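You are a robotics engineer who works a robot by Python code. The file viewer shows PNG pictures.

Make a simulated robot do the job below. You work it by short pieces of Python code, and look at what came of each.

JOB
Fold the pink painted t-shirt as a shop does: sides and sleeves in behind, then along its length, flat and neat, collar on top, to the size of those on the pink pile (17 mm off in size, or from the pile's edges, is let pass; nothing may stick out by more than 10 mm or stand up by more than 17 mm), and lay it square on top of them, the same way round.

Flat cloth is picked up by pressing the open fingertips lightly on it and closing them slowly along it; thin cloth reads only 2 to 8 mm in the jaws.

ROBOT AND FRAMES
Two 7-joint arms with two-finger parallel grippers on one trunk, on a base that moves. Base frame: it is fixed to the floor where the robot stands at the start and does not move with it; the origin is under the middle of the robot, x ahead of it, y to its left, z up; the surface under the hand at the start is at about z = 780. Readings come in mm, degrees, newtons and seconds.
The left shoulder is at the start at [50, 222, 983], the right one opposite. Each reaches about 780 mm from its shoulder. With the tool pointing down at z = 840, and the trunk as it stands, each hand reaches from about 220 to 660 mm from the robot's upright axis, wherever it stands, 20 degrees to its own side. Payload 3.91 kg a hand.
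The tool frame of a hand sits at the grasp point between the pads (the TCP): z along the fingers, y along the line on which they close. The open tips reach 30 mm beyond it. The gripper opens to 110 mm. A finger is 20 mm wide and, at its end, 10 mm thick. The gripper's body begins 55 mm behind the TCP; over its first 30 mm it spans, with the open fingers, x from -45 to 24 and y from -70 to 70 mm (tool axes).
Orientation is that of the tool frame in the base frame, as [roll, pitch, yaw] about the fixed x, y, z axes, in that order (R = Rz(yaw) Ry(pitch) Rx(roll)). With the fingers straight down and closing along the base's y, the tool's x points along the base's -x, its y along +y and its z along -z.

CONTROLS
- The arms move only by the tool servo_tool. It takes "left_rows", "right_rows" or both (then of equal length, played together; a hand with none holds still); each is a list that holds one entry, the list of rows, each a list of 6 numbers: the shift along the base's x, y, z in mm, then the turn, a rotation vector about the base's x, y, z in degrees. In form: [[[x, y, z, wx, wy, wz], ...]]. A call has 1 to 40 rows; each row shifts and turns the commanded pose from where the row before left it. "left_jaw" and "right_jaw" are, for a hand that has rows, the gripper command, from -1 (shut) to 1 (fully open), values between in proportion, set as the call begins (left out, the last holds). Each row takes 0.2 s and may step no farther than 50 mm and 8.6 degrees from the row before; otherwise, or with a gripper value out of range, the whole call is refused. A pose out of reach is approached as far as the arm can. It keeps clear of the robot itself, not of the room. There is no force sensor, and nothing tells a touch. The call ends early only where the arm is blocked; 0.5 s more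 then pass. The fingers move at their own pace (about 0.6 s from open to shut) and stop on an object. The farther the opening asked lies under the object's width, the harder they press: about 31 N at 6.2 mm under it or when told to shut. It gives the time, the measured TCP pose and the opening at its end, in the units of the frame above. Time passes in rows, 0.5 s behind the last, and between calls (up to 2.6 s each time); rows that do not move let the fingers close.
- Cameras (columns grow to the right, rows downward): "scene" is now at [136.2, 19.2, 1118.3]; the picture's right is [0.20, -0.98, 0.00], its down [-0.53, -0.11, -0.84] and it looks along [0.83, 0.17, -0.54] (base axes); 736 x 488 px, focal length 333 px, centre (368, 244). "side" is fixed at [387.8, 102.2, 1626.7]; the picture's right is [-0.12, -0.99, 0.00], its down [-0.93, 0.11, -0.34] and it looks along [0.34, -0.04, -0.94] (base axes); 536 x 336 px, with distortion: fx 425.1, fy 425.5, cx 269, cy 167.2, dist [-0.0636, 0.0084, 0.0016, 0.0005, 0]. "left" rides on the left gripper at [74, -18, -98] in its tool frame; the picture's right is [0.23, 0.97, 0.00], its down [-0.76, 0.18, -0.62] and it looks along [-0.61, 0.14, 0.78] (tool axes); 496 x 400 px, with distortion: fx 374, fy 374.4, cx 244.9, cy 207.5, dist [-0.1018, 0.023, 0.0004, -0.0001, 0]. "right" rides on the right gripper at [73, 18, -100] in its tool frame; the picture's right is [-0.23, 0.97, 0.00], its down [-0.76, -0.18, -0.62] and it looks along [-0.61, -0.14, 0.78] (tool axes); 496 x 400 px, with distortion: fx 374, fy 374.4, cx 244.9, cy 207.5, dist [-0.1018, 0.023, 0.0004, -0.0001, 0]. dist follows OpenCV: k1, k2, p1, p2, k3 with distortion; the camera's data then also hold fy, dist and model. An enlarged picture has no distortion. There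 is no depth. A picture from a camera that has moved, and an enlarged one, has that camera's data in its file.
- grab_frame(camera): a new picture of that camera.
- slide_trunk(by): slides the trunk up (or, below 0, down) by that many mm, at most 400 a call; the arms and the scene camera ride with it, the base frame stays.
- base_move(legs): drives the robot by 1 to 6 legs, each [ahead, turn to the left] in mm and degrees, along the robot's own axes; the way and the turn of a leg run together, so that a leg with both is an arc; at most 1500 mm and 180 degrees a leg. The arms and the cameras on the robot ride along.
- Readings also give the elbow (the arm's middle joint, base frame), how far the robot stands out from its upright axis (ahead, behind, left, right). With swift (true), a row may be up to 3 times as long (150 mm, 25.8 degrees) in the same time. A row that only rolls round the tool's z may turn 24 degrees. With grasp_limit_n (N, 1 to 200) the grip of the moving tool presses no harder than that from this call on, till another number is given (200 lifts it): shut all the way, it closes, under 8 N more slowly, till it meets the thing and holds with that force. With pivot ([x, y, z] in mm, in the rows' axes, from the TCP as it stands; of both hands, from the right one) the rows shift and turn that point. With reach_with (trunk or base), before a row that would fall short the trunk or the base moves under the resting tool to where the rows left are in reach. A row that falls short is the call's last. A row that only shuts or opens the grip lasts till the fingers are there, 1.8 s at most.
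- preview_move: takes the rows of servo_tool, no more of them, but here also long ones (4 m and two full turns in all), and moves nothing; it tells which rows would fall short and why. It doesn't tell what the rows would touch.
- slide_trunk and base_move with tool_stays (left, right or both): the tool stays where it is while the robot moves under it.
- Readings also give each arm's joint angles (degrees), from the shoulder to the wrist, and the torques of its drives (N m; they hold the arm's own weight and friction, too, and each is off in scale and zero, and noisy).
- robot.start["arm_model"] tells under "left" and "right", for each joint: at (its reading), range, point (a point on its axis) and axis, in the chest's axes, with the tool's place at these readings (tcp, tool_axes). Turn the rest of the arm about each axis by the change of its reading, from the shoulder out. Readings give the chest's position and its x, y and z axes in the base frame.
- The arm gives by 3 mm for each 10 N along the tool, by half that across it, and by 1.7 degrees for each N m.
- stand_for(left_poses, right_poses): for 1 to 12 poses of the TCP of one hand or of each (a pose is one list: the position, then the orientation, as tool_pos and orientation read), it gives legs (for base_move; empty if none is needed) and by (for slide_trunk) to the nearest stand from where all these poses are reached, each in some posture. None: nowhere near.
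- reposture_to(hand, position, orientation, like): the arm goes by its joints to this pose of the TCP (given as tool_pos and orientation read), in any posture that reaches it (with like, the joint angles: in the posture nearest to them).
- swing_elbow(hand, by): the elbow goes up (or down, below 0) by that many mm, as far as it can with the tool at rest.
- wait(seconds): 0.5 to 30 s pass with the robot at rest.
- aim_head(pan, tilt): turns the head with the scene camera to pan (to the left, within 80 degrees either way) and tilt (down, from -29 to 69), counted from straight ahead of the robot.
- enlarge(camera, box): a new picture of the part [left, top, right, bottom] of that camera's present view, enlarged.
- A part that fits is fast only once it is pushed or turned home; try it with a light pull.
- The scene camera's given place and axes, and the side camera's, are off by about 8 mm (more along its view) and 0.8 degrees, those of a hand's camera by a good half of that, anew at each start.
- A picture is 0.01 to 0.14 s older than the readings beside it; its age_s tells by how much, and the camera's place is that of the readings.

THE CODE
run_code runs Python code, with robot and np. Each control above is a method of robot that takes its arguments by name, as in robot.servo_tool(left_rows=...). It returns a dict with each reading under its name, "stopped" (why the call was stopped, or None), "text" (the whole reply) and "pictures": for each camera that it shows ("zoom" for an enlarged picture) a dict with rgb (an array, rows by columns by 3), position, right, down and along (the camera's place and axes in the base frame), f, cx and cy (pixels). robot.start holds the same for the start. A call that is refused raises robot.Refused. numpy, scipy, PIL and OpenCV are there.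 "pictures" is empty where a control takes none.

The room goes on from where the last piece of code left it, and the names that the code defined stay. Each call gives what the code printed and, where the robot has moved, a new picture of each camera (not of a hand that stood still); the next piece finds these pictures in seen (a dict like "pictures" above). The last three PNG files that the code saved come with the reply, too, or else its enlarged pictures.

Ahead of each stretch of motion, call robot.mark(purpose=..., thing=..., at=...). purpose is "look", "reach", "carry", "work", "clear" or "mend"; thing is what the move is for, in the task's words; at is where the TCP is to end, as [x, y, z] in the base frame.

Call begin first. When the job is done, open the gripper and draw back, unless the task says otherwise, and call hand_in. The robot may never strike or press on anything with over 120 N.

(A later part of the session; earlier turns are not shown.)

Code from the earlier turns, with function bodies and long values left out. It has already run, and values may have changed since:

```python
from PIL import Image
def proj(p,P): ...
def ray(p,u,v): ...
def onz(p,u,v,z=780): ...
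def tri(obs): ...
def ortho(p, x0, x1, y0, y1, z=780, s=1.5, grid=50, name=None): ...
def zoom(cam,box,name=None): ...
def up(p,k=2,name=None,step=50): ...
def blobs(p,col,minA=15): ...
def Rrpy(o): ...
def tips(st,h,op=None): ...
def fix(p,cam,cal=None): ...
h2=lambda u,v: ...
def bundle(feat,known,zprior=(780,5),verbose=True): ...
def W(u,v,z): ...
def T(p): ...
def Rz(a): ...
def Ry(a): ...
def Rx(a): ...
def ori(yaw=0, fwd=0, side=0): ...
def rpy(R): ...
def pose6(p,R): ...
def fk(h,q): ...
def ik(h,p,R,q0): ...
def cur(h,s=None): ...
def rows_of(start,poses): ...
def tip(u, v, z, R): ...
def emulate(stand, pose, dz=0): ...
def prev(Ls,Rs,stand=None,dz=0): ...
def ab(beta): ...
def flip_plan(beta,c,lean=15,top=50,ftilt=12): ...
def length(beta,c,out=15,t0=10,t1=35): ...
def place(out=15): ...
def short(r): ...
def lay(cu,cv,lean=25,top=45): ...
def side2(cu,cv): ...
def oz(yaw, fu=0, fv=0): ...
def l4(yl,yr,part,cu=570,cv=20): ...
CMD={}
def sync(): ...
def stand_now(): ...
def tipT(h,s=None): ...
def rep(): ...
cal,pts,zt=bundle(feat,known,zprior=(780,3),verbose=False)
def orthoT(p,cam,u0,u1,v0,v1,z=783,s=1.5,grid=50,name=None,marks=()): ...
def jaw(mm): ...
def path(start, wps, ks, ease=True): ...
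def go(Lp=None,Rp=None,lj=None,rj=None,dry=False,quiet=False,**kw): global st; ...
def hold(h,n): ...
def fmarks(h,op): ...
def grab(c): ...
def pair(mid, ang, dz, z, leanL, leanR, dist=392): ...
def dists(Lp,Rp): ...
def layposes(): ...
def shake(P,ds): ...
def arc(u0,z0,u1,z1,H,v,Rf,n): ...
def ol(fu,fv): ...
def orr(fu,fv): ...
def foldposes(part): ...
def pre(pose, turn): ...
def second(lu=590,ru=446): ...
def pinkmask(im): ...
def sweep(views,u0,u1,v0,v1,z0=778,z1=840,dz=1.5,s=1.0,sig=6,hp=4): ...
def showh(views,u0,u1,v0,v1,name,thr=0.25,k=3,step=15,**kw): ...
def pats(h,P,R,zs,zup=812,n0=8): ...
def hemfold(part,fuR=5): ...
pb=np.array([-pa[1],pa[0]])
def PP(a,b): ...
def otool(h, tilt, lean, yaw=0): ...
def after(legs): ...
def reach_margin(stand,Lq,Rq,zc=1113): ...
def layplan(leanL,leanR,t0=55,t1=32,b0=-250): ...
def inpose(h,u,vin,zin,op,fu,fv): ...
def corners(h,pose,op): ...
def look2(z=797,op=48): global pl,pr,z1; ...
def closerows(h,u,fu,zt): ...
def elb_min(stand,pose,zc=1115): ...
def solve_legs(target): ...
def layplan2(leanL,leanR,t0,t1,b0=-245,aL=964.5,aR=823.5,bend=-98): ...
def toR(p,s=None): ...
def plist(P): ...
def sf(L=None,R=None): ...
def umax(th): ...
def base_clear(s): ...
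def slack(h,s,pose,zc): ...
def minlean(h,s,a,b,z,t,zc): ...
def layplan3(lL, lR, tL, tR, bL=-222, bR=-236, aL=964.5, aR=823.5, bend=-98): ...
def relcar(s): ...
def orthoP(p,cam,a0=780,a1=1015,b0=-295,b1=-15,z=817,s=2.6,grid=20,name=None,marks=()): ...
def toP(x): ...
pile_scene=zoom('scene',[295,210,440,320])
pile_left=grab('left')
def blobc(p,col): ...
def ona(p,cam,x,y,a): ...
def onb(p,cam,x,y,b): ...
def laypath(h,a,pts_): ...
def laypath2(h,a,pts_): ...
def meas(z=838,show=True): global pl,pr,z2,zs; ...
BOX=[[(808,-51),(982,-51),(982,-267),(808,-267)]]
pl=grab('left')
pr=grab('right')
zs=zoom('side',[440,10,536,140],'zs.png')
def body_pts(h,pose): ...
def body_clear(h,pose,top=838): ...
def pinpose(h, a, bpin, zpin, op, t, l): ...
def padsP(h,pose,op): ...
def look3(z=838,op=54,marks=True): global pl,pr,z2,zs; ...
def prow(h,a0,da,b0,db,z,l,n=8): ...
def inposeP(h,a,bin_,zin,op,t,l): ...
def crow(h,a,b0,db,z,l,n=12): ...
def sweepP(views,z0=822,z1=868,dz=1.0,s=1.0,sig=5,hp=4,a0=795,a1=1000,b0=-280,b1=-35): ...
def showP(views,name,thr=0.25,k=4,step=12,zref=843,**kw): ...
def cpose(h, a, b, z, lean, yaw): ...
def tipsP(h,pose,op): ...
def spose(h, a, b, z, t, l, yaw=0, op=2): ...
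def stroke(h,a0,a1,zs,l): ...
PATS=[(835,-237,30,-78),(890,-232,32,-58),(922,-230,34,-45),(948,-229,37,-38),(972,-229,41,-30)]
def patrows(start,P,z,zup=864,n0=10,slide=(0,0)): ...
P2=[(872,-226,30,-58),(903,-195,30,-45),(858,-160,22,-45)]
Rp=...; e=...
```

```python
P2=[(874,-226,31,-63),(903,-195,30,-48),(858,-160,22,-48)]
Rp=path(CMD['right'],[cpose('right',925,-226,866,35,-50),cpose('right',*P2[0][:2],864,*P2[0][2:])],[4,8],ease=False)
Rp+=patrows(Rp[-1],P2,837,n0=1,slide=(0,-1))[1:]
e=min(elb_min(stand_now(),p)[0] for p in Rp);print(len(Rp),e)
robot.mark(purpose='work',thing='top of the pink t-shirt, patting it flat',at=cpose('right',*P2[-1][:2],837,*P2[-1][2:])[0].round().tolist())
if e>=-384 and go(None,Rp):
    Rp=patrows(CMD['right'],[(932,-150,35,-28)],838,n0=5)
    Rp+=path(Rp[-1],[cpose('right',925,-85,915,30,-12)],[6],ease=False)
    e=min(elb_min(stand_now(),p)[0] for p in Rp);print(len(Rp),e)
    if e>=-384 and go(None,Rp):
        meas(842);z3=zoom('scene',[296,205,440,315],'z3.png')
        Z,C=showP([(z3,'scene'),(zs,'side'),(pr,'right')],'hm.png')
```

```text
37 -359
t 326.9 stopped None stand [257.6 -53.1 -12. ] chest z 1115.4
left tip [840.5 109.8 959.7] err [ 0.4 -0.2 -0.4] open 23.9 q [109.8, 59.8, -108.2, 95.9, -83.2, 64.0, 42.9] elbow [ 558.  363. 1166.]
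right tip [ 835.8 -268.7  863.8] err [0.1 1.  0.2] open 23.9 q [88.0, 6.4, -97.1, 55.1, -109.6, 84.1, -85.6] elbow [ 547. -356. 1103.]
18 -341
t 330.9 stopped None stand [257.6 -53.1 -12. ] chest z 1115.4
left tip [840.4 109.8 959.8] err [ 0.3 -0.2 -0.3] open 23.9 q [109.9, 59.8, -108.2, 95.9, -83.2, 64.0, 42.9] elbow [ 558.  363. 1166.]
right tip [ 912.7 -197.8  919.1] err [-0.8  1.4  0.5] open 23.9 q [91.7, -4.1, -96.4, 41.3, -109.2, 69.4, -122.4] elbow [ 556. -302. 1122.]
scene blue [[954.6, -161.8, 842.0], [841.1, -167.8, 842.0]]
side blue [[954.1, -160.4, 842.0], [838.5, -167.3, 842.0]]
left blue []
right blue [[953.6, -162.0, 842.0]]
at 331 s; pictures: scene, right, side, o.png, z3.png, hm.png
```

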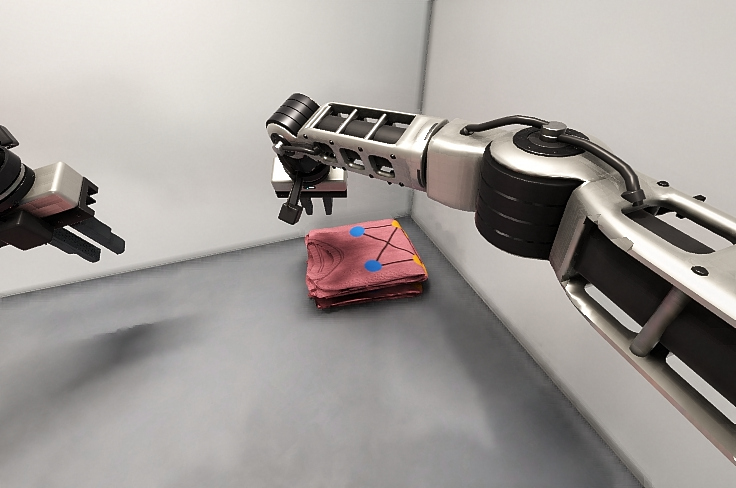

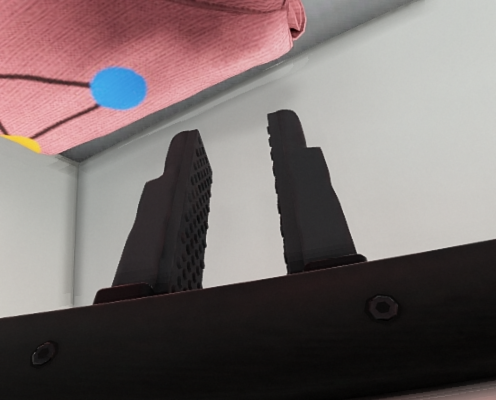

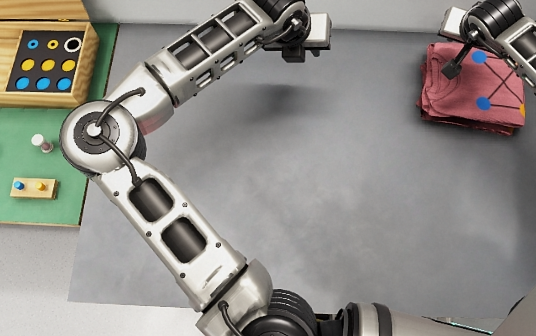

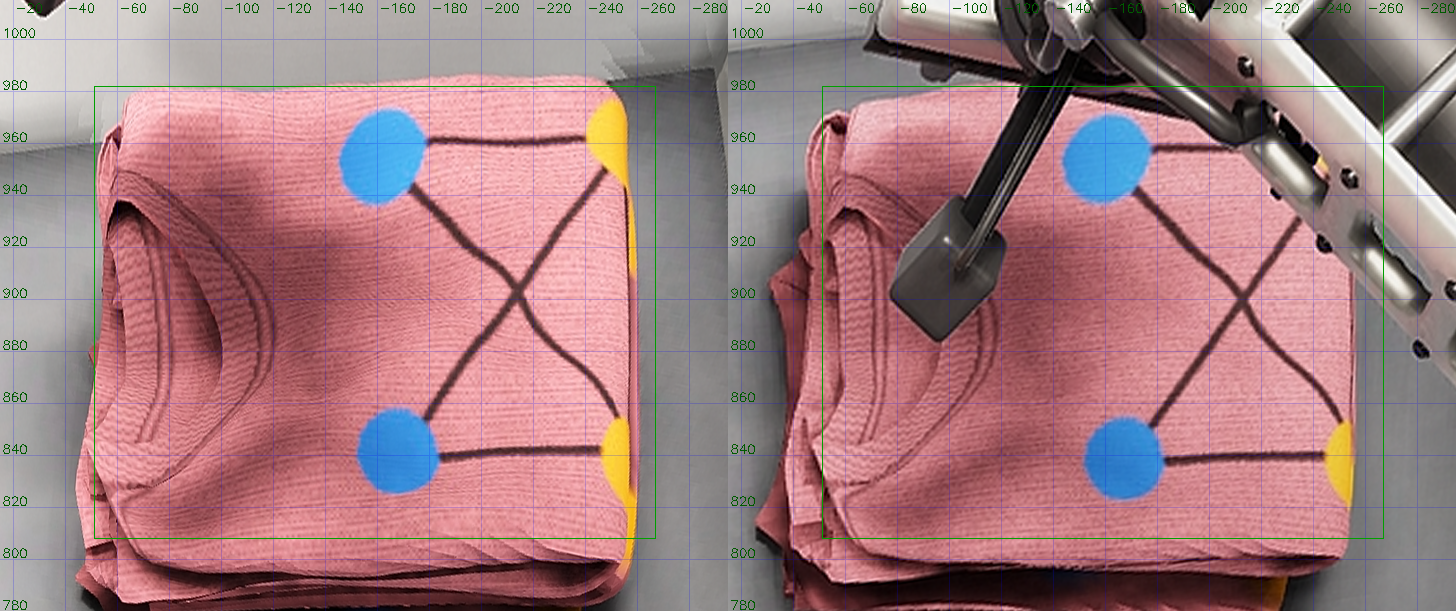

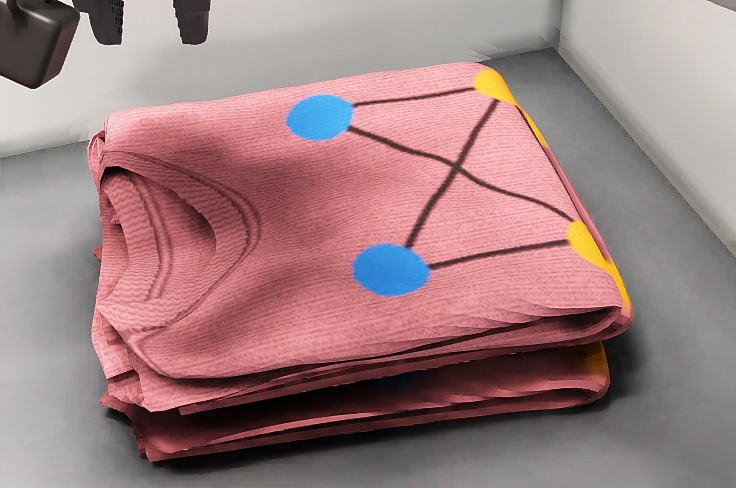

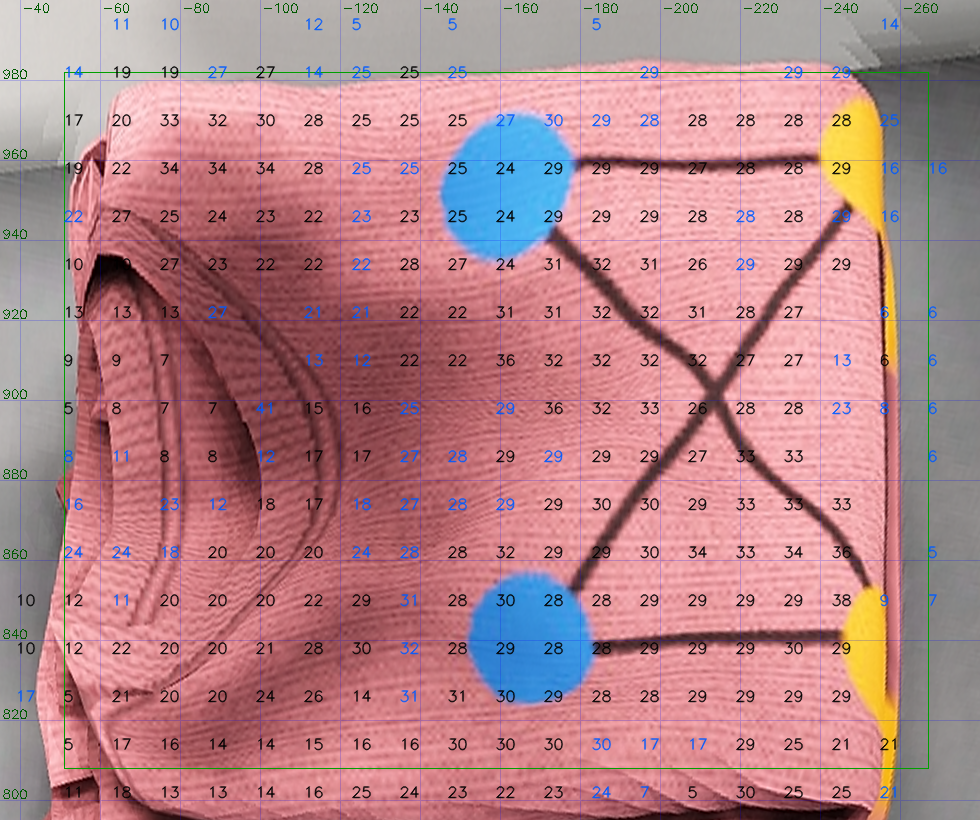

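```python
za=zoom('scene',[296,220,366,318],'za.png');zb=zoom('side',[410,35,470,135],'zb.png')
A_=orthoP(za,'scene',780,1000,-130,-20,z=830,s=4.2,grid=10,marks=BOX);B_=orthoP(zb,'side',780,1000,-130,-20,z=830,s=4.2,grid=10,marks=BOX)
pl=grab('left');C_=orthoP(pl,'left',780,1000,-130,-20,z=830,s=4.2,grid=10,marks=BOX)
Image.fromarray(np.concatenate([A_,B_,C_],1)).save('o.png')
```

```text
at 331 s; pictures: za.png, zb.png, o.png
```

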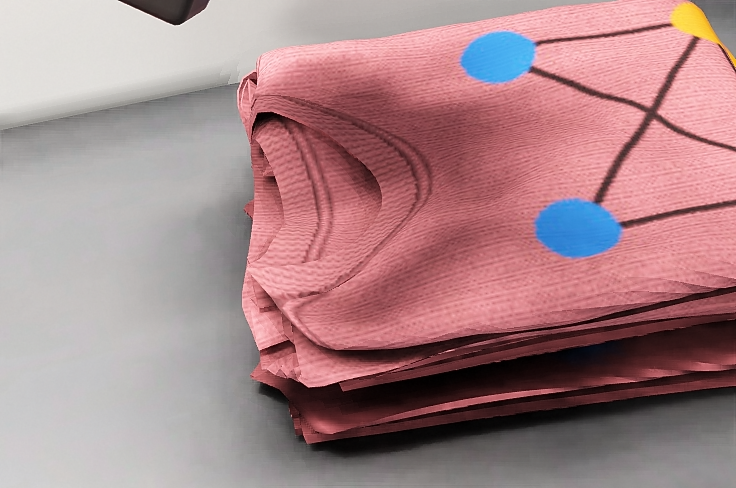

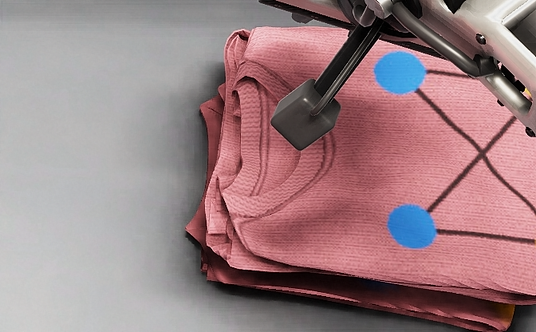

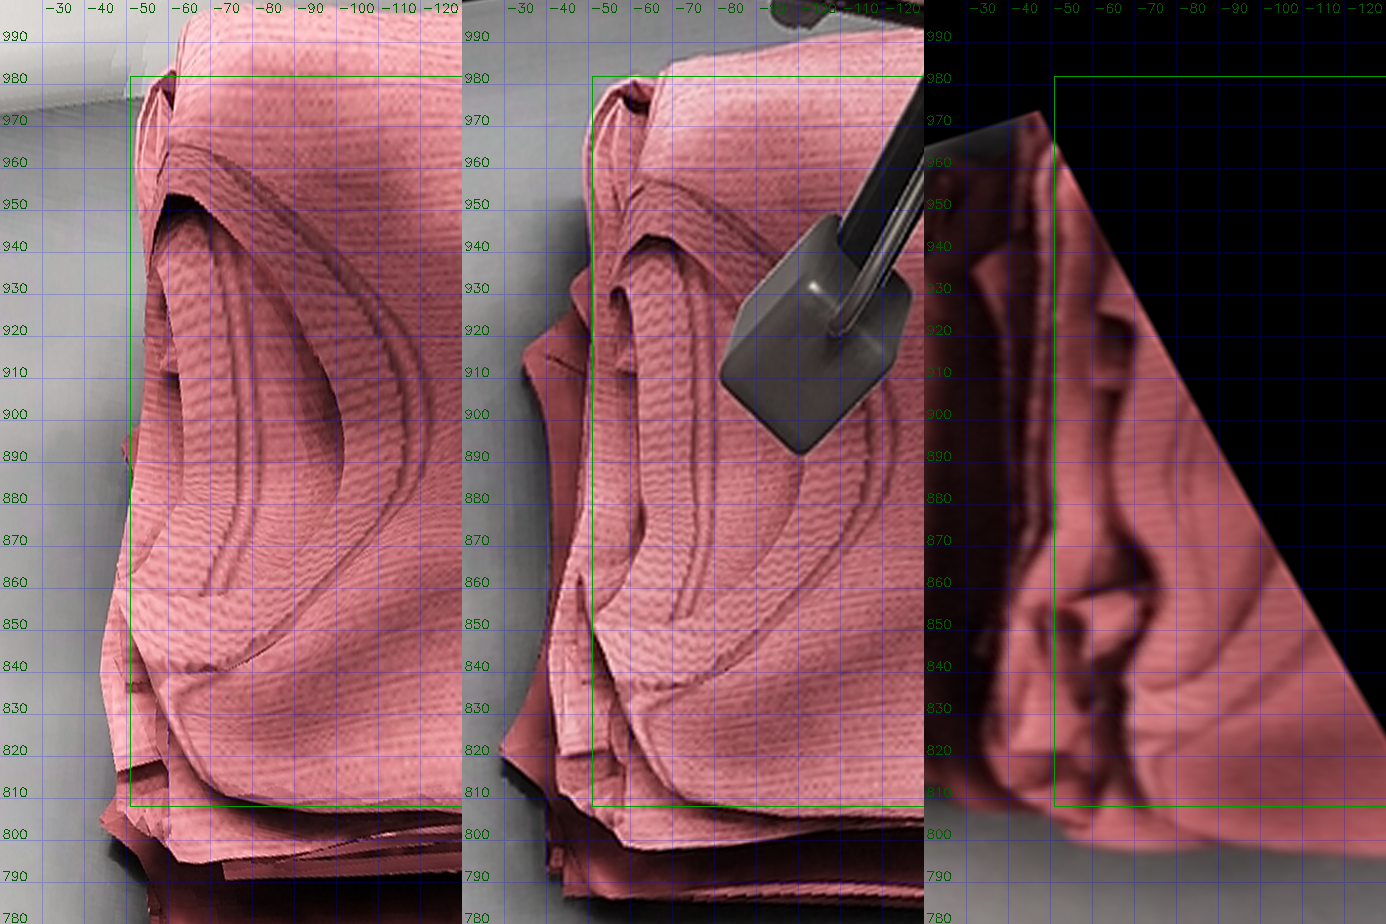

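```python
za=zoom('scene',[385,212,445,305],'za.png');zb=zoom('side',[490,45,536,140],'zb.png')
for z in (811,833):
    pass
A_=orthoP(za,'scene',780,1000,-295,-225,z=833,s=4.2,grid=10,marks=BOX);B_=orthoP(za,'scene',780,1000,-295,-225,z=811,s=4.2,grid=10,marks=BOX)
C_=orthoP(pile_scene,'scene',780,1000,-295,-225,z=811,s=4.2,grid=10,marks=BOX);D_=orthoP(pile_left,'left',780,1000,-295,-225,z=811,s=4.2,grid=10,marks=BOX)
E_=orthoP(zb,'side',780,1000,-295,-225,z=833,s=4.2,grid=10,marks=BOX)
Image.fromarray(np.concatenate([A_,E_,B_,C_,D_],1)).save('o.png')
print(np.round([toP(W(*q)) for q in np.array(pts).reshape(-1,3)]) if np.ndim(pts)>0 else pts) if not isinstance(pts,dict) else print(pts)
```

```text
{'hemR': array([462.24549362, -31.35483451, 781.39636514]), 'hemL': array([515.31752985, 296.61914733, 781.46995538]), 'slRlow': array([ 698.95801735, -107.63588508,  782.5542752 ]), 'slRtip': array([ 779.16965762, -177.59185431,  781.45665976]), 'pitR': array([719.67322933, -75.1776354 , 781.44064822]), 'slLlow': array([764.75234906, 294.05057683, 782.1597154 ]), 'pitL': array([774.31391954, 257.15700224, 780.76649292]), 'yL': array([722.99324886, 156.41253675, 783.58935786]), 'yR': array([703.51736137,  36.56692782, 783.56897153]), 'bL': array([815.50260698, 141.37833706, 783.55471976]), 'bR': array([795.84464648,  21.54546732, 783.6796064 ]), 'colL': array([941.21821479, 112.88346319, 781.270339  ]), 'colR': array([923.87536568,   6.03918961, 781.17252551]), 'slLtip': array([863.34074449, 335.87743126, 781.71956243]), 'tcorner': array([470.56528231, 483.78850214, 778.24952101]), 'P_colfar': array([ 894.37798774, -312.67344306,  809.45100513]), 'P_colnear': array([ 800.39549454, -283.90749358,  808.51605068]), 'P_shnear': array([ 755.91385063, -296.94871318,  814.43885815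]), 'P_shfar': array([ 925.76644363, -349.16349199,  813.97328148]), 'P_bluenear': array([ 756.24785351, -399.04858044,  818.3471658 ]), 'P_bluefar': array([ 867.94895456, -432.73255913,  816.12787285]), 'Q_colnear': array([ 800.75200586, -275.09475473,  787.99418789]), 'Q_colfar': array([ 895.90356122, -309.39833695,  787.05558241])}
at 331 s; pictures: za.png, zb.png, o.png
```

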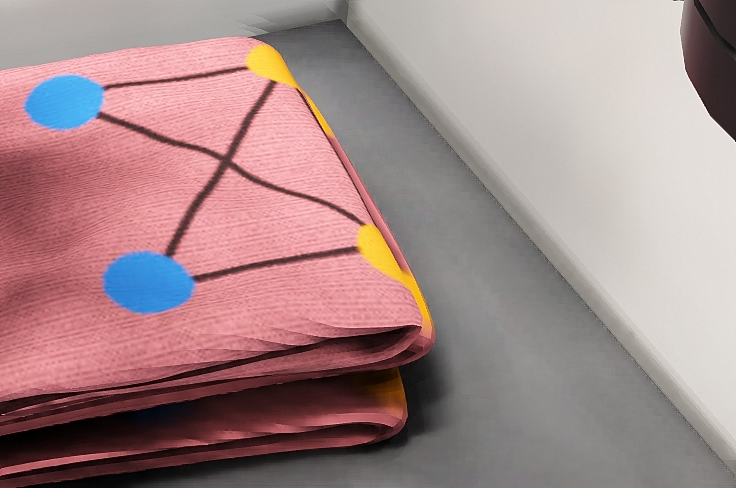

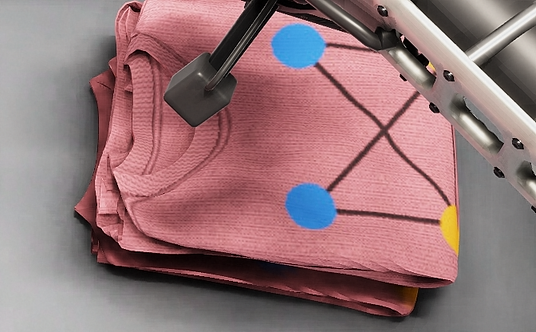

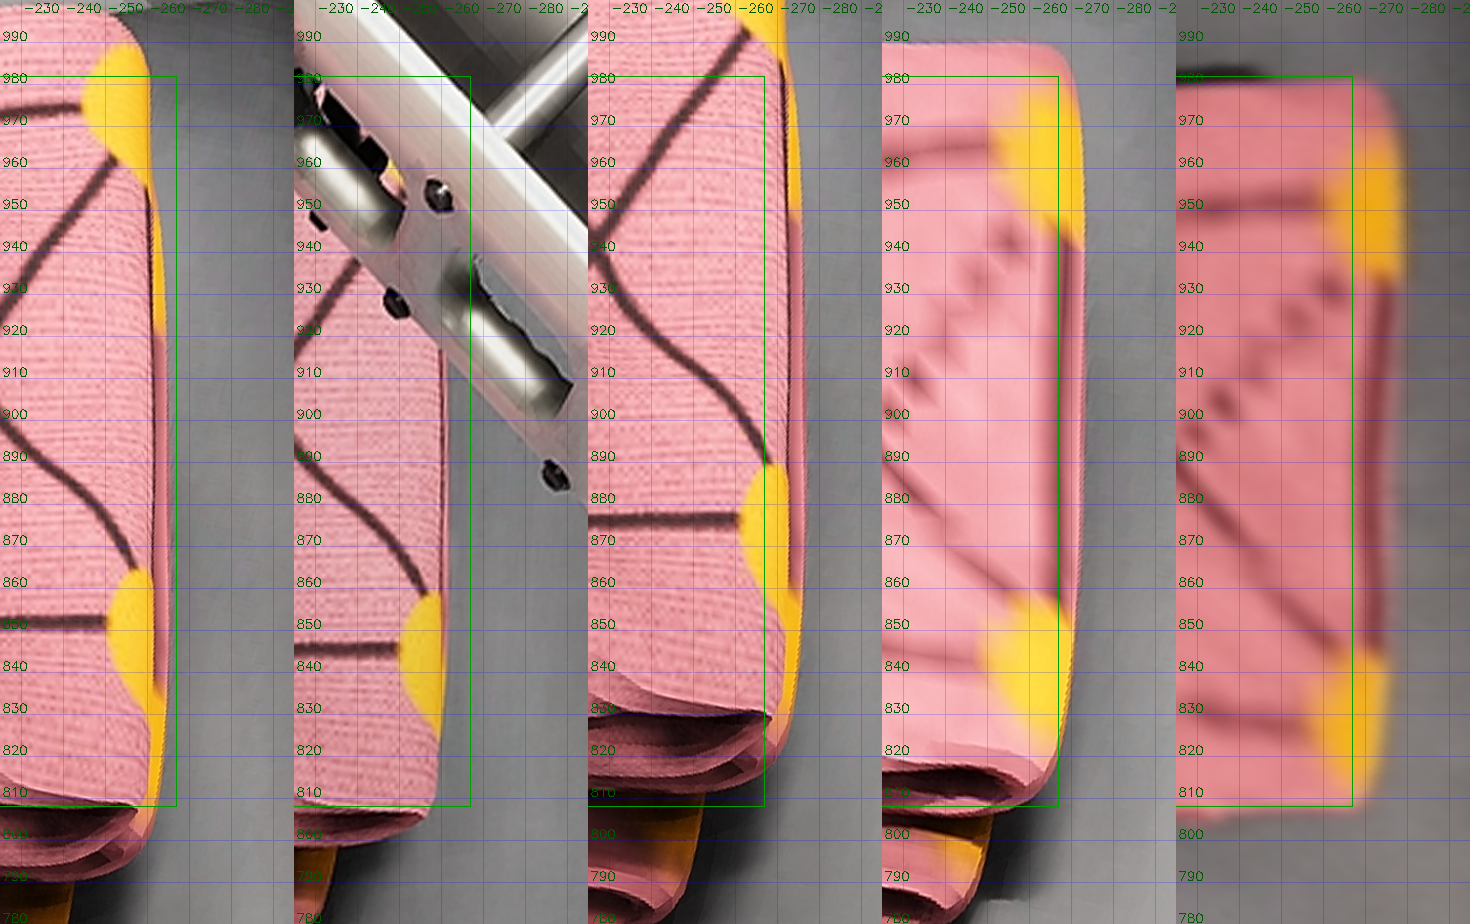

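```python
ps=grab('scene')
zw=zoom('scene',[400,200,560,380],'zw.png')
def npose(bin_,zin,op,t,l,a=899):
    # pad edge of the +b finger (which rests on the packet) at (a,bin_,zin); t<0: the -b finger is lower
    R=otool('right',t,l);y=T(R[:,1]);y=y*np.sign(y[:2]@pb)
    return tip(*(np.array([*PP(a,bin_),zin])-y*op/2),R)
for l in (7,8,9,10):
    for bin_,z,op in[(-236,860,38),(-236,829,38),(-236,829,11),(-247,835,11)]:
        p=npose(bin_,z,op,-8,l);w=T(p[0]-p[1][:,2]*190)
        print(l,bin_,z,op,elb_min(stand_now(),p),'wrist',w.round(),body_clear('right',p,850))
print(short(prev([],[npose(-200,880,38,0,12),npose(-236,860,38,-8,8),npose(-236,829,38,-8,8),npose(-236,829,11,-8,8),npose(-247,835,11,-8,8)])))
```

```text
7 -236 860 38 (-372, 582) wrist [ 831. -389. 1074.] pile 87 table 148 back 127 right 5
7 -236 829 38 (-357, 585) wrist [ 831. -389. 1043.] pile 56 table 117 back 127 right 5
7 -236 829 11 (-356, 584) wrist [ 833. -376. 1044.] pile 56 table 119 back 125 right 18
7 -247 835 11 (-362, 584) wrist [ 831. -387. 1050.] pile 64 table 125 back 127 right 8
8 -236 860 38 (-384, 578) wrist [ 827. -389. 1073.] pile 86 table 148 back 128 right 5
8 -236 829 38 (-374, 581) wrist [ 827. -389. 1042.] pile 55 table 117 back 128 right 5
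8 -236 829 11 (-371, 580) wrist [ 829. -376. 1044.] pile 55 table 119 back 127 right 19
8 -247 835 11 (-377, 580) wrist [ 827. -386. 1050.] pile 63 table 125 back 128 right 8
9 -236 860 38 (-393, 574) wrist [ 823. -388. 1073.] pile 85 table 147 back 130 right 6
9 -236 829 38 (-385, 577) wrist [ 823. -388. 1042.] pile 55 table 116 back 130 right 6
9 -236 829 11 (-381, 576) wrist [ 825. -375. 1043.] pile 54 table 118 back 128 right 19
9 -247 835 11 (-387, 576) wrist [ 824. -386. 1049.] pile 62 table 124 back 130 right 8
10 -236 860 38 (-401, 571) wrist [ 820. -388. 1072.] pile 85 table 146 back 132 right 6
10 -236 829 38 (-394, 574) wrist [ 820. -388. 1041.] pile 54 table 115 back 132 right 6
10 -236 829 11 (-390, 573) wrist [ 821. -374. 1043.] pile 54 table 117 back 130 right 19
10 -247 835 11 (-396, 573) wrist [ 820. -385. 1049.] pile 62 table 123 back 131 right 8
OK
at 331 s; pictures: scene, side, zw.png
```

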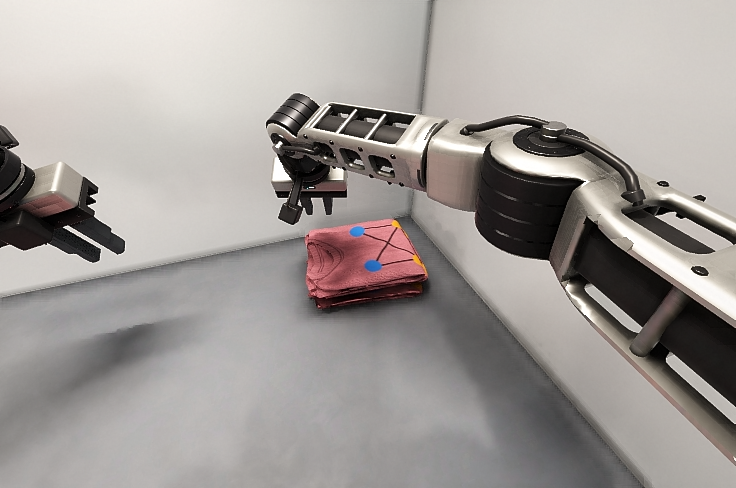

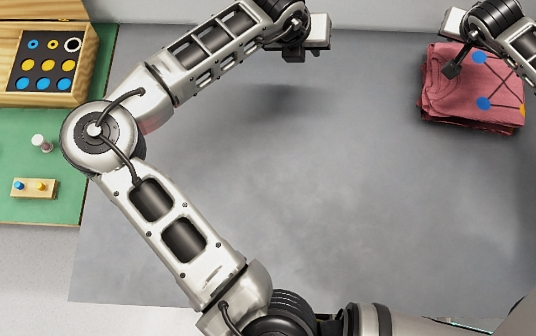

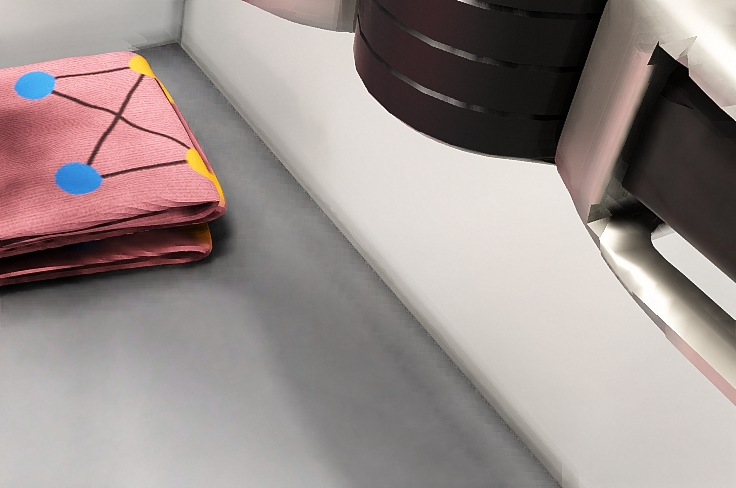

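```python
P3=[(966,-249,41,-30),(937,-249,37,-40),(908,-249,34,-50),(879,-249,32,-61),(850,-249,32,-72),(821,-248,33,-83)]
for a,b,ln,yw in P3:
    p=cpose('right',a,b,830,ln,yw);q=cpose('right',a,b,858,ln,yw)
    print(a,elb_min(stand_now(),p),elb_min(stand_now(),q),body_clear('right',p,850))
R1=path(CMD['right'],[cpose('right',955,-200,880,38,-26),cpose('right',*P3[0][:2],858,*P3[0][2:])],[5,8],ease=False)
R1+=patrows(R1[-1],P3[:3],830,zup=858,n0=1,slide=(0,-2))[1:]
print(len(R1),min(elb_min(stand_now(),p)[0] for p in R1),short(prev([],R1)))
print(short(prev([],[cpose('right',a,b,830,ln,yw) for a,b,ln,yw in P3])))
```

```text
966 (-353, 568) (-362, 563) pile 2 table 72 back 72 right 45
937 (-357, 562) (-365, 558) pile 13 table 83 back 86 right 54
908 (-364, 555) (-370, 551) pile 21 table 91 back 103 right 63
879 (-369, 549) (-374, 545) pile 26 table 96 back 124 right 76
850 (-373, 541) (-378, 537) pile 26 table 96 back 149 right 92
821 (-375, 535) (-380, 531) pile 23 table 93 back 176 right 112
37 -375 OK
OK
at 331 s; pictures: scene, side
```

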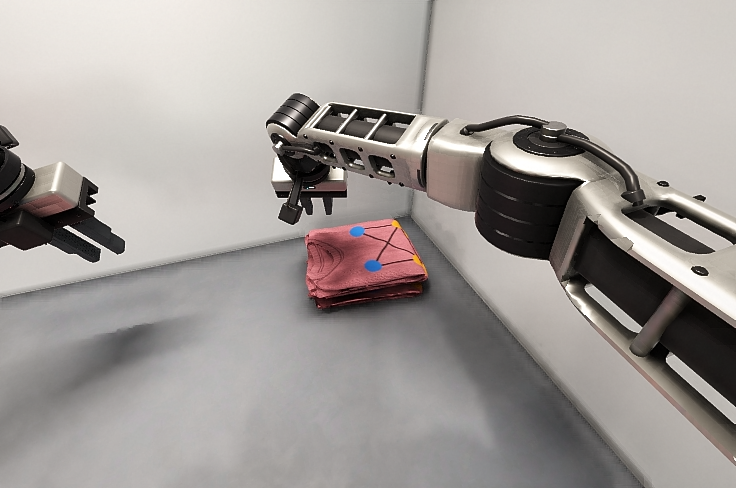

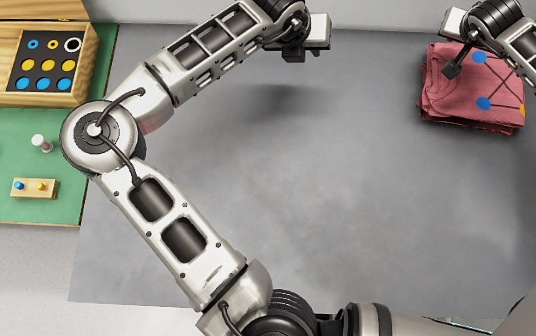

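```python
P3[0]=(964,-247,40,-31)
R1=path(CMD['right'],[cpose('right',955,-200,880,38,-27),cpose('right',*P3[0][:2],858,*P3[0][2:]),cpose('right',964,-249,831,*P3[0][2:])],[5,8,12],ease=False)
robot.mark(purpose='work',thing='fold of the pink t-shirt, creasing it',at=R1[-1][0].round().tolist())
go(None,R1,rj=2)
zr=zoom('right',[100,20,380,240],'zr.png');z3=zoom('scene',[340,200,440,300],'z3.png')
```

```text
t 333.8 stopped None stand [257.6 -53.1 -12. ] chest z 1115.5
left tip [840.3 109.9 959.9] err [ 0.2 -0.2 -0.2] open 23.9 q [109.8, 59.8, -108.2, 95.9, -83.2, 64.0, 42.9] elbow [ 558.  363. 1166.]
right tip [ 930.4 -366.9  836.9] err [-0.4  1.1  1.3] open 0.0 q [83.0, 4.6, -104.8, 34.9, -120.9, 57.4, -107.5] elbow [ 547. -347. 1074.]
at 334 s; pictures: scene, right, side, zr.png, z3.png
```

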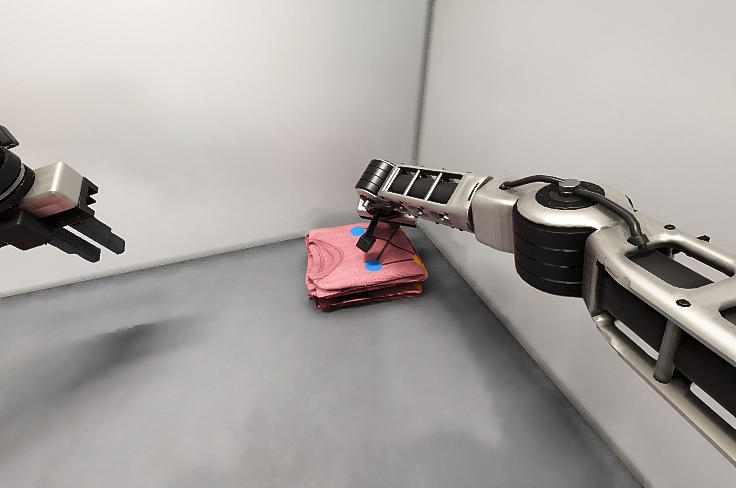

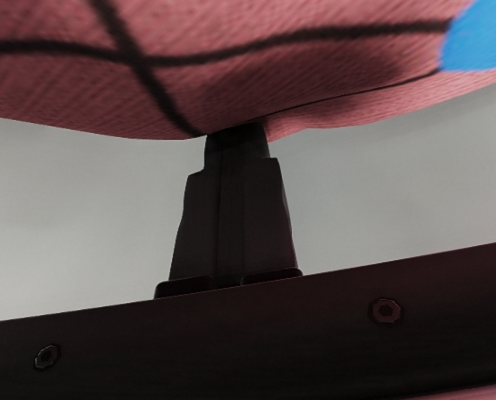

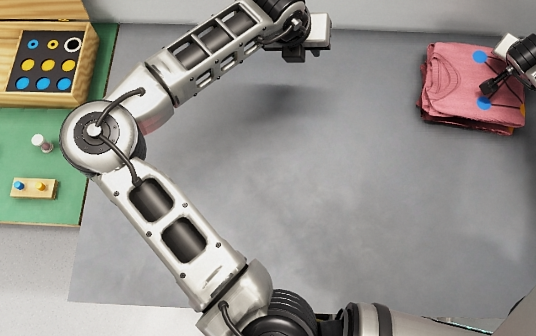

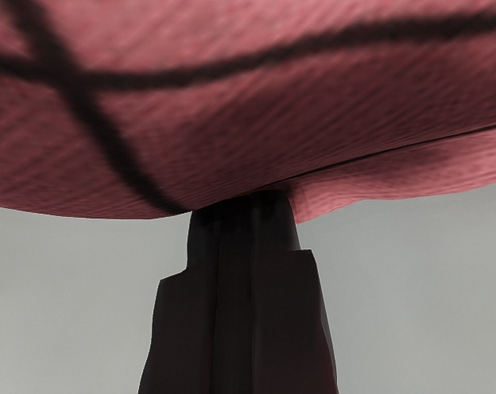

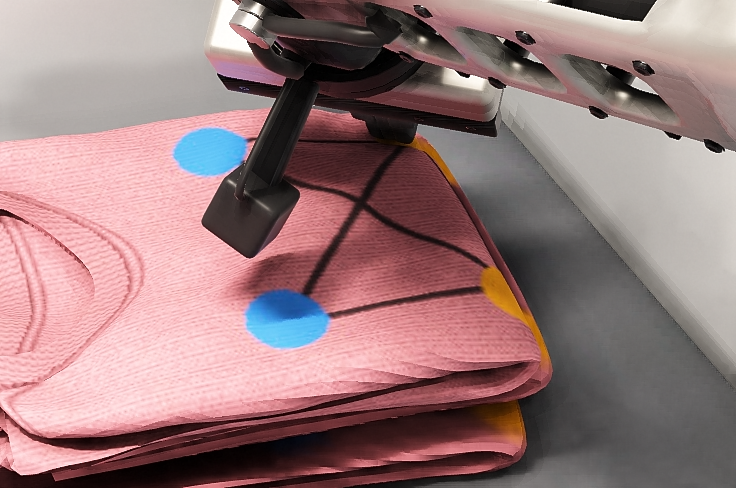

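```python
R1=path(CMD['right'],[cpose('right',964,-251,829,*P3[0][2:])],[1],ease=False)*2
R1+=path(R1[-1],[cpose('right',964,-251,855,*P3[0][2:])],[2],ease=False)
R1+=patrows(R1[-1],P3[1:4],829,zup=857,n0=3,slide=(0,-2))
e=min(elb_min(stand_now(),p)[0] for p in R1);print(len(R1),e)
robot.mark(purpose='work',thing='fold of the pink t-shirt, creasing it',at=cpose('right',*P3[3][:2],829,*P3[3][2:])[0].round().tolist())
if e>=-384 and go(None,R1,quiet=True):
    R1=patrows(CMD['right'],P3[4:],829,zup=857,n0=4,slide=(0,-2))
    e=min(elb_min(stand_now(),p)[0] for p in R1);print(len(R1),e)
    robot.mark(purpose='work',thing='fold of the pink t-shirt, creasing it',at=cpose('right',*P3[5][:2],829,*P3[5][2:])[0].round().tolist())
    if e>=-384: go(None,R1)
meas(835)
z3=zoom('scene',[296,205,440,315],'z3.png')
```

```text
36 -379
22 -385
scene blue [[967.8, -173.4, 835.0], [865.5, -174.8, 835.0], [846.9, -175.6, 835.0]]
side blue [[961.2, -168.7, 835.0], [840.0, -176.9, 835.0]]
left blue []
right blue []
at 341 s; pictures: scene, right, side, o.png, z3.png
```

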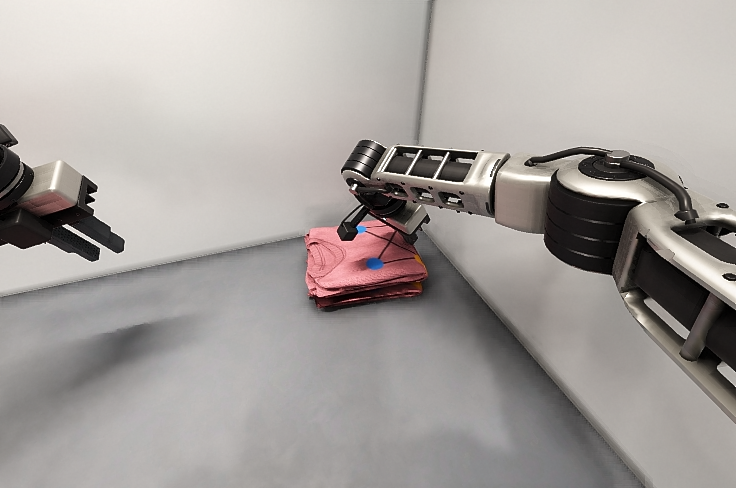

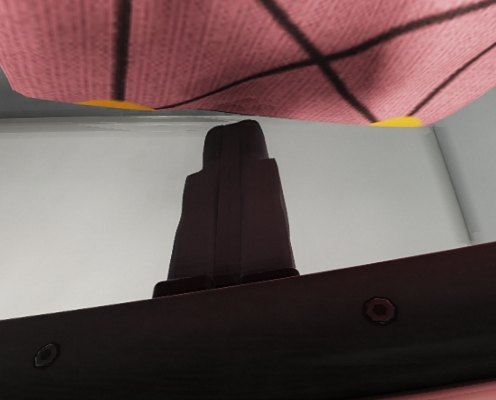

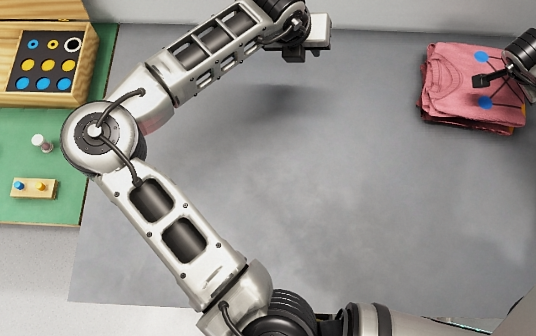

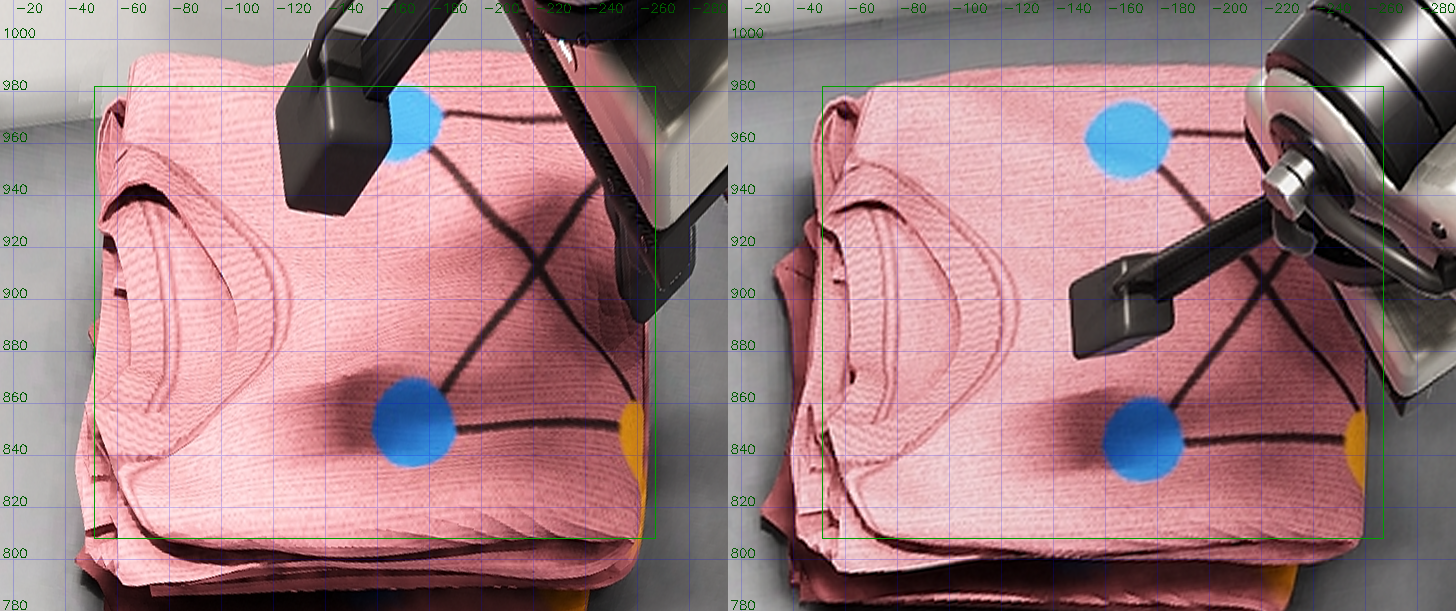

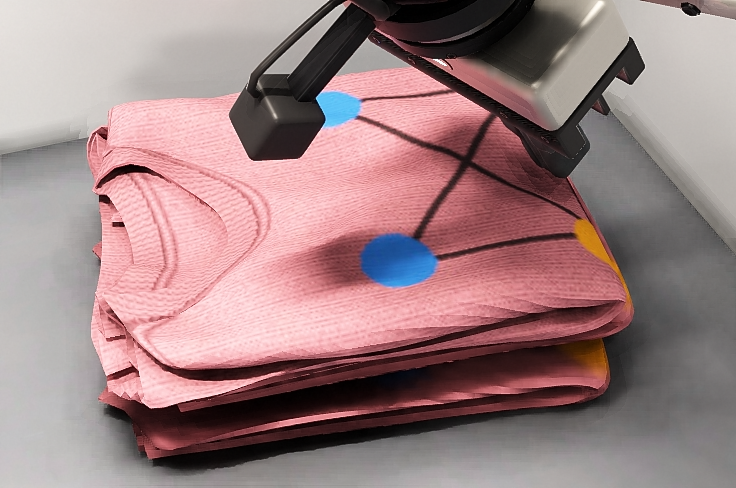

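```python
OP=44
hov=pinpose('right',827,-36,848,OP,14.5,14);dn=pinpose('right',827,-37,821.5,OP,14.5,14)
R1=path(CMD['right'],[cpose('right',862,-150,878,24,-48),hov,dn],[7,14,19])
e=min(elb_min(stand_now(),p)[0] for p in R1);print(len(R1),e,padsP('right',dn,OP),elb_min(stand_now(),dn))
robot.mark(purpose='reach',thing='hem corner of the pink t-shirt',at=dn[0].round().tolist())
if e>=-384 and go(None,R1,rj=OP):
    zr=zoom('right',[110,20,400,260],'zr.png');za=zoom('scene',[385,212,445,305],'za.png');meas(835)
```

```text
19 -373 [array([827. , -37. , 821.5]), array([827. , -79.6, 832.5])] (-284, 550)
Traceback (most recent call last):
  File "code174", line 6, in <module>
    if e>=-384 and go(None,R1,rj=OP):
                   ~~^^^^^^^^^^^^^^^
  File "code20", line 26, in go
    st=robot.servo_tool(**a,**kw)
Refused: row 9 steps farther than a row can; nothing moved
at 341 s; pictures: scene, side
```

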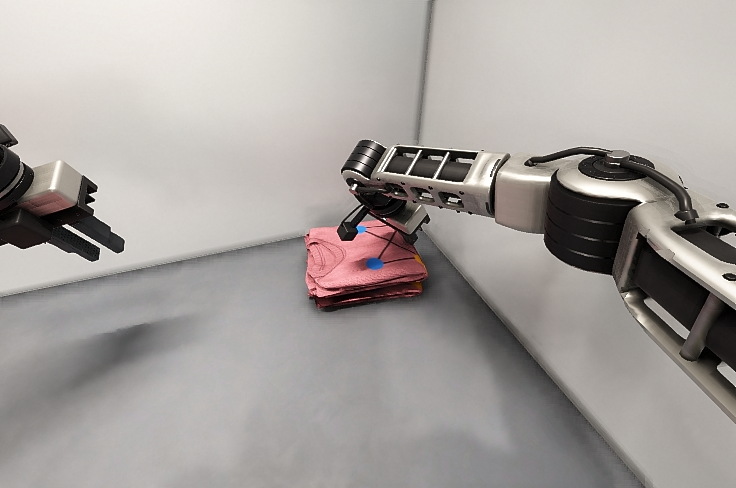

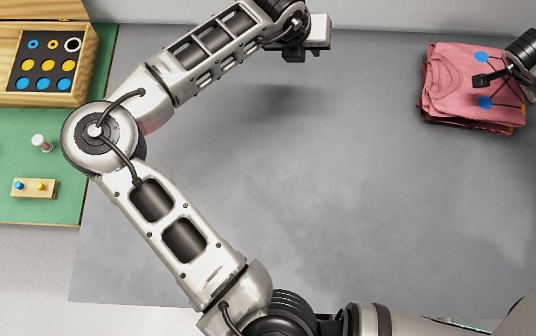

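```python
hov=pinpose('right',827,-36,850,OP,14.5,14)
R1=path(CMD['right'],[cpose('right',862,-150,882,24,-46),hov,dn],[7,17,22])
e=min(elb_min(stand_now(),p)[0] for p in R1);print(len(R1),e,min(min(q[2] for q in padsP('right',p,OP)) for p in R1[2:15]))
robot.mark(purpose='reach',thing='hem corner of the pink t-shirt',at=dn[0].round().tolist())
if e>=-384 and go(None,R1,rj=OP):
    zr=zoom('right',[110,20,400,260],'zr.png');za=zoom('scene',[385,212,445,305],'za.png');meas(835)
```

```text
22 -373 853.8
t 346.0 stopped None stand [257.6 -53.1 -12. ] chest z 1113.7
left tip [840.5 109.9 959.8] err [ 0.4 -0.1 -0.3] open 23.9 q [110.0, 59.8, -108.1, 95.9, -83.1, 64.3, 42.9] elbow [ 558.  363. 1165.]
right tip [ 820.2 -158.2  829. ] err [-0.3  0.8  0.4] open 43.7 q [85.3, -8.0, -100.3, 47.9, -107.0, 82.4, -127.7] elbow [ 556. -282. 1086.]
scene blue [[972.9, -167.2, 835.0], [851.9, -173.7, 835.0]]
side blue [[961.4, -168.8, 835.0]]
left blue []
right blue [[859.1, -188.5, 835.0]]
at 346 s; pictures: scene, right, side, zr.png, za.png, o.png
```

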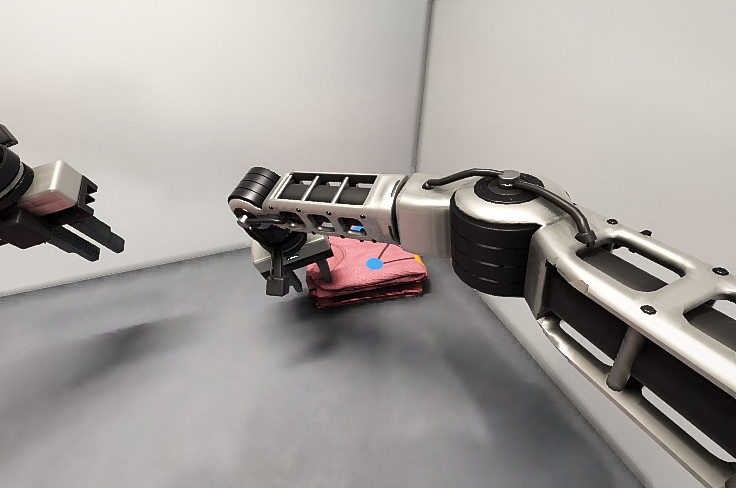

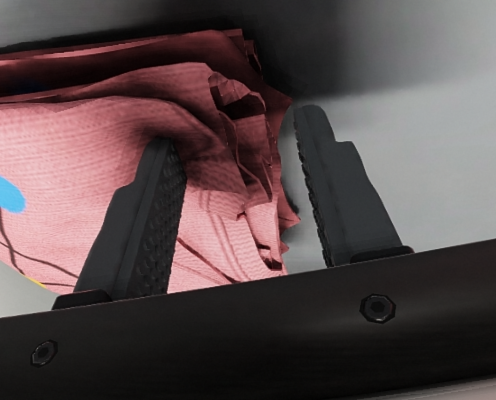

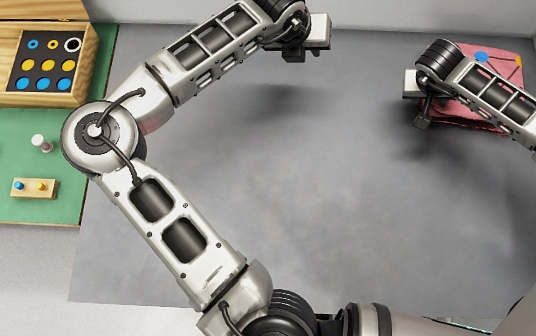

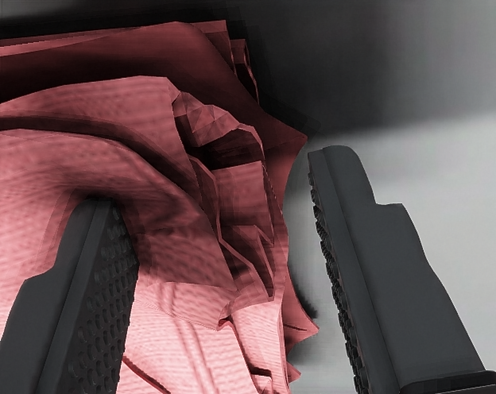

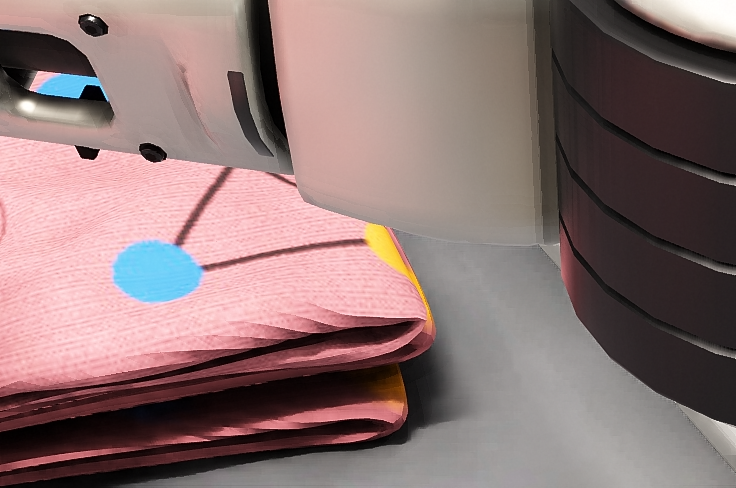

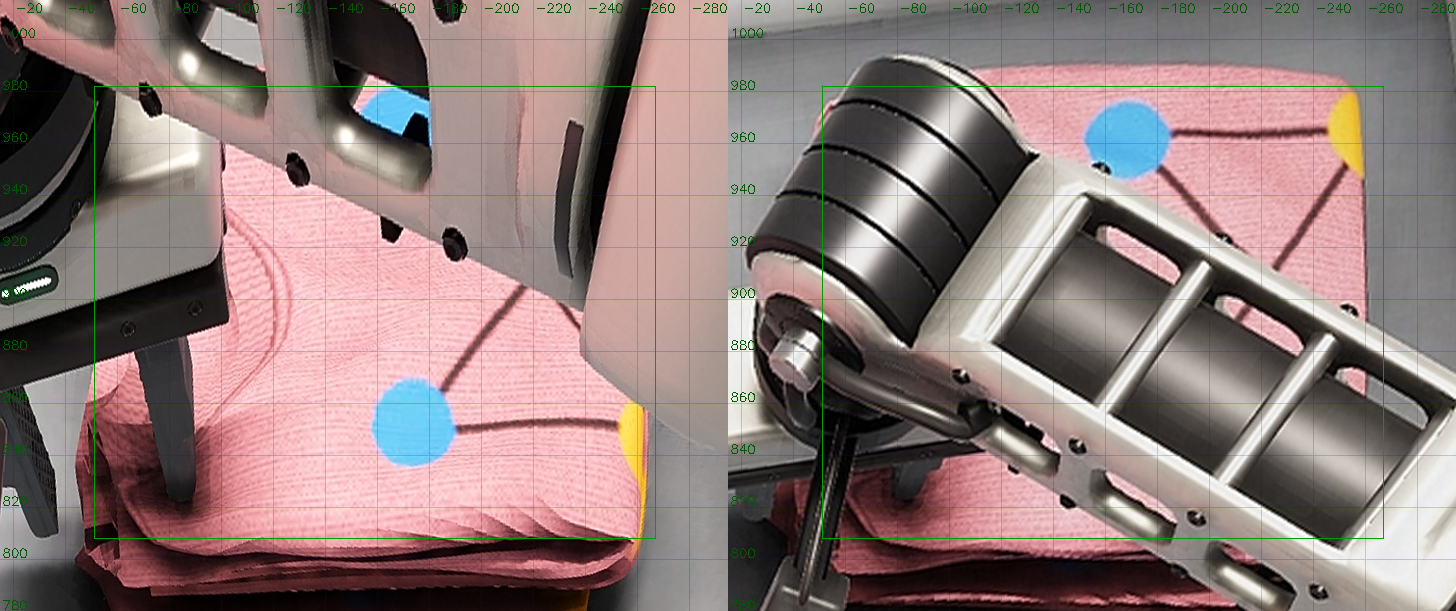

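```python
pl=grab('left')
zl=zoom('left',[395,90,496,210],'zl.png')
for q in padsP('right',cur('right'),OP): print(q,proj(fix(zl,'left'),np.array([W(*PP(q[0],q[1]),q[2])])))
for z in (810,815,820,825,830): print(z,proj(fix(zl,'left'),np.array([W(*PP(835,-44.5),z),W(*PP(890,-51),z)])).round())
z3=zoom('scene',[285,255,355,315],'z3.png')
for z in (810,815,820,825,830): print(z,proj(fix(z3,'scene'),np.array([W(*PP(835,-44.5),z)])).round())
```

```text
[826.5 -36.1 821.9] [[207.00648563 214.56501051]]
[826.6 -78.8 832.8] [[334.74906999 241.3660358 ]]
810 [[208. 184.]
 [288.  10.]]
815 [[220. 187.]
 [301.  11.]]
820 [[232. 190.]
 [315.  12.]]
825 [[245. 194.]
 [330.  13.]]
830 [[258. 197.]
 [344.  14.]]
810 [[265. 289.]]
815 [[263. 273.]]
820 [[261. 257.]]
825 [[258. 240.]]
830 [[256. 224.]]
at 346 s; pictures: zl.png, z3.png
```

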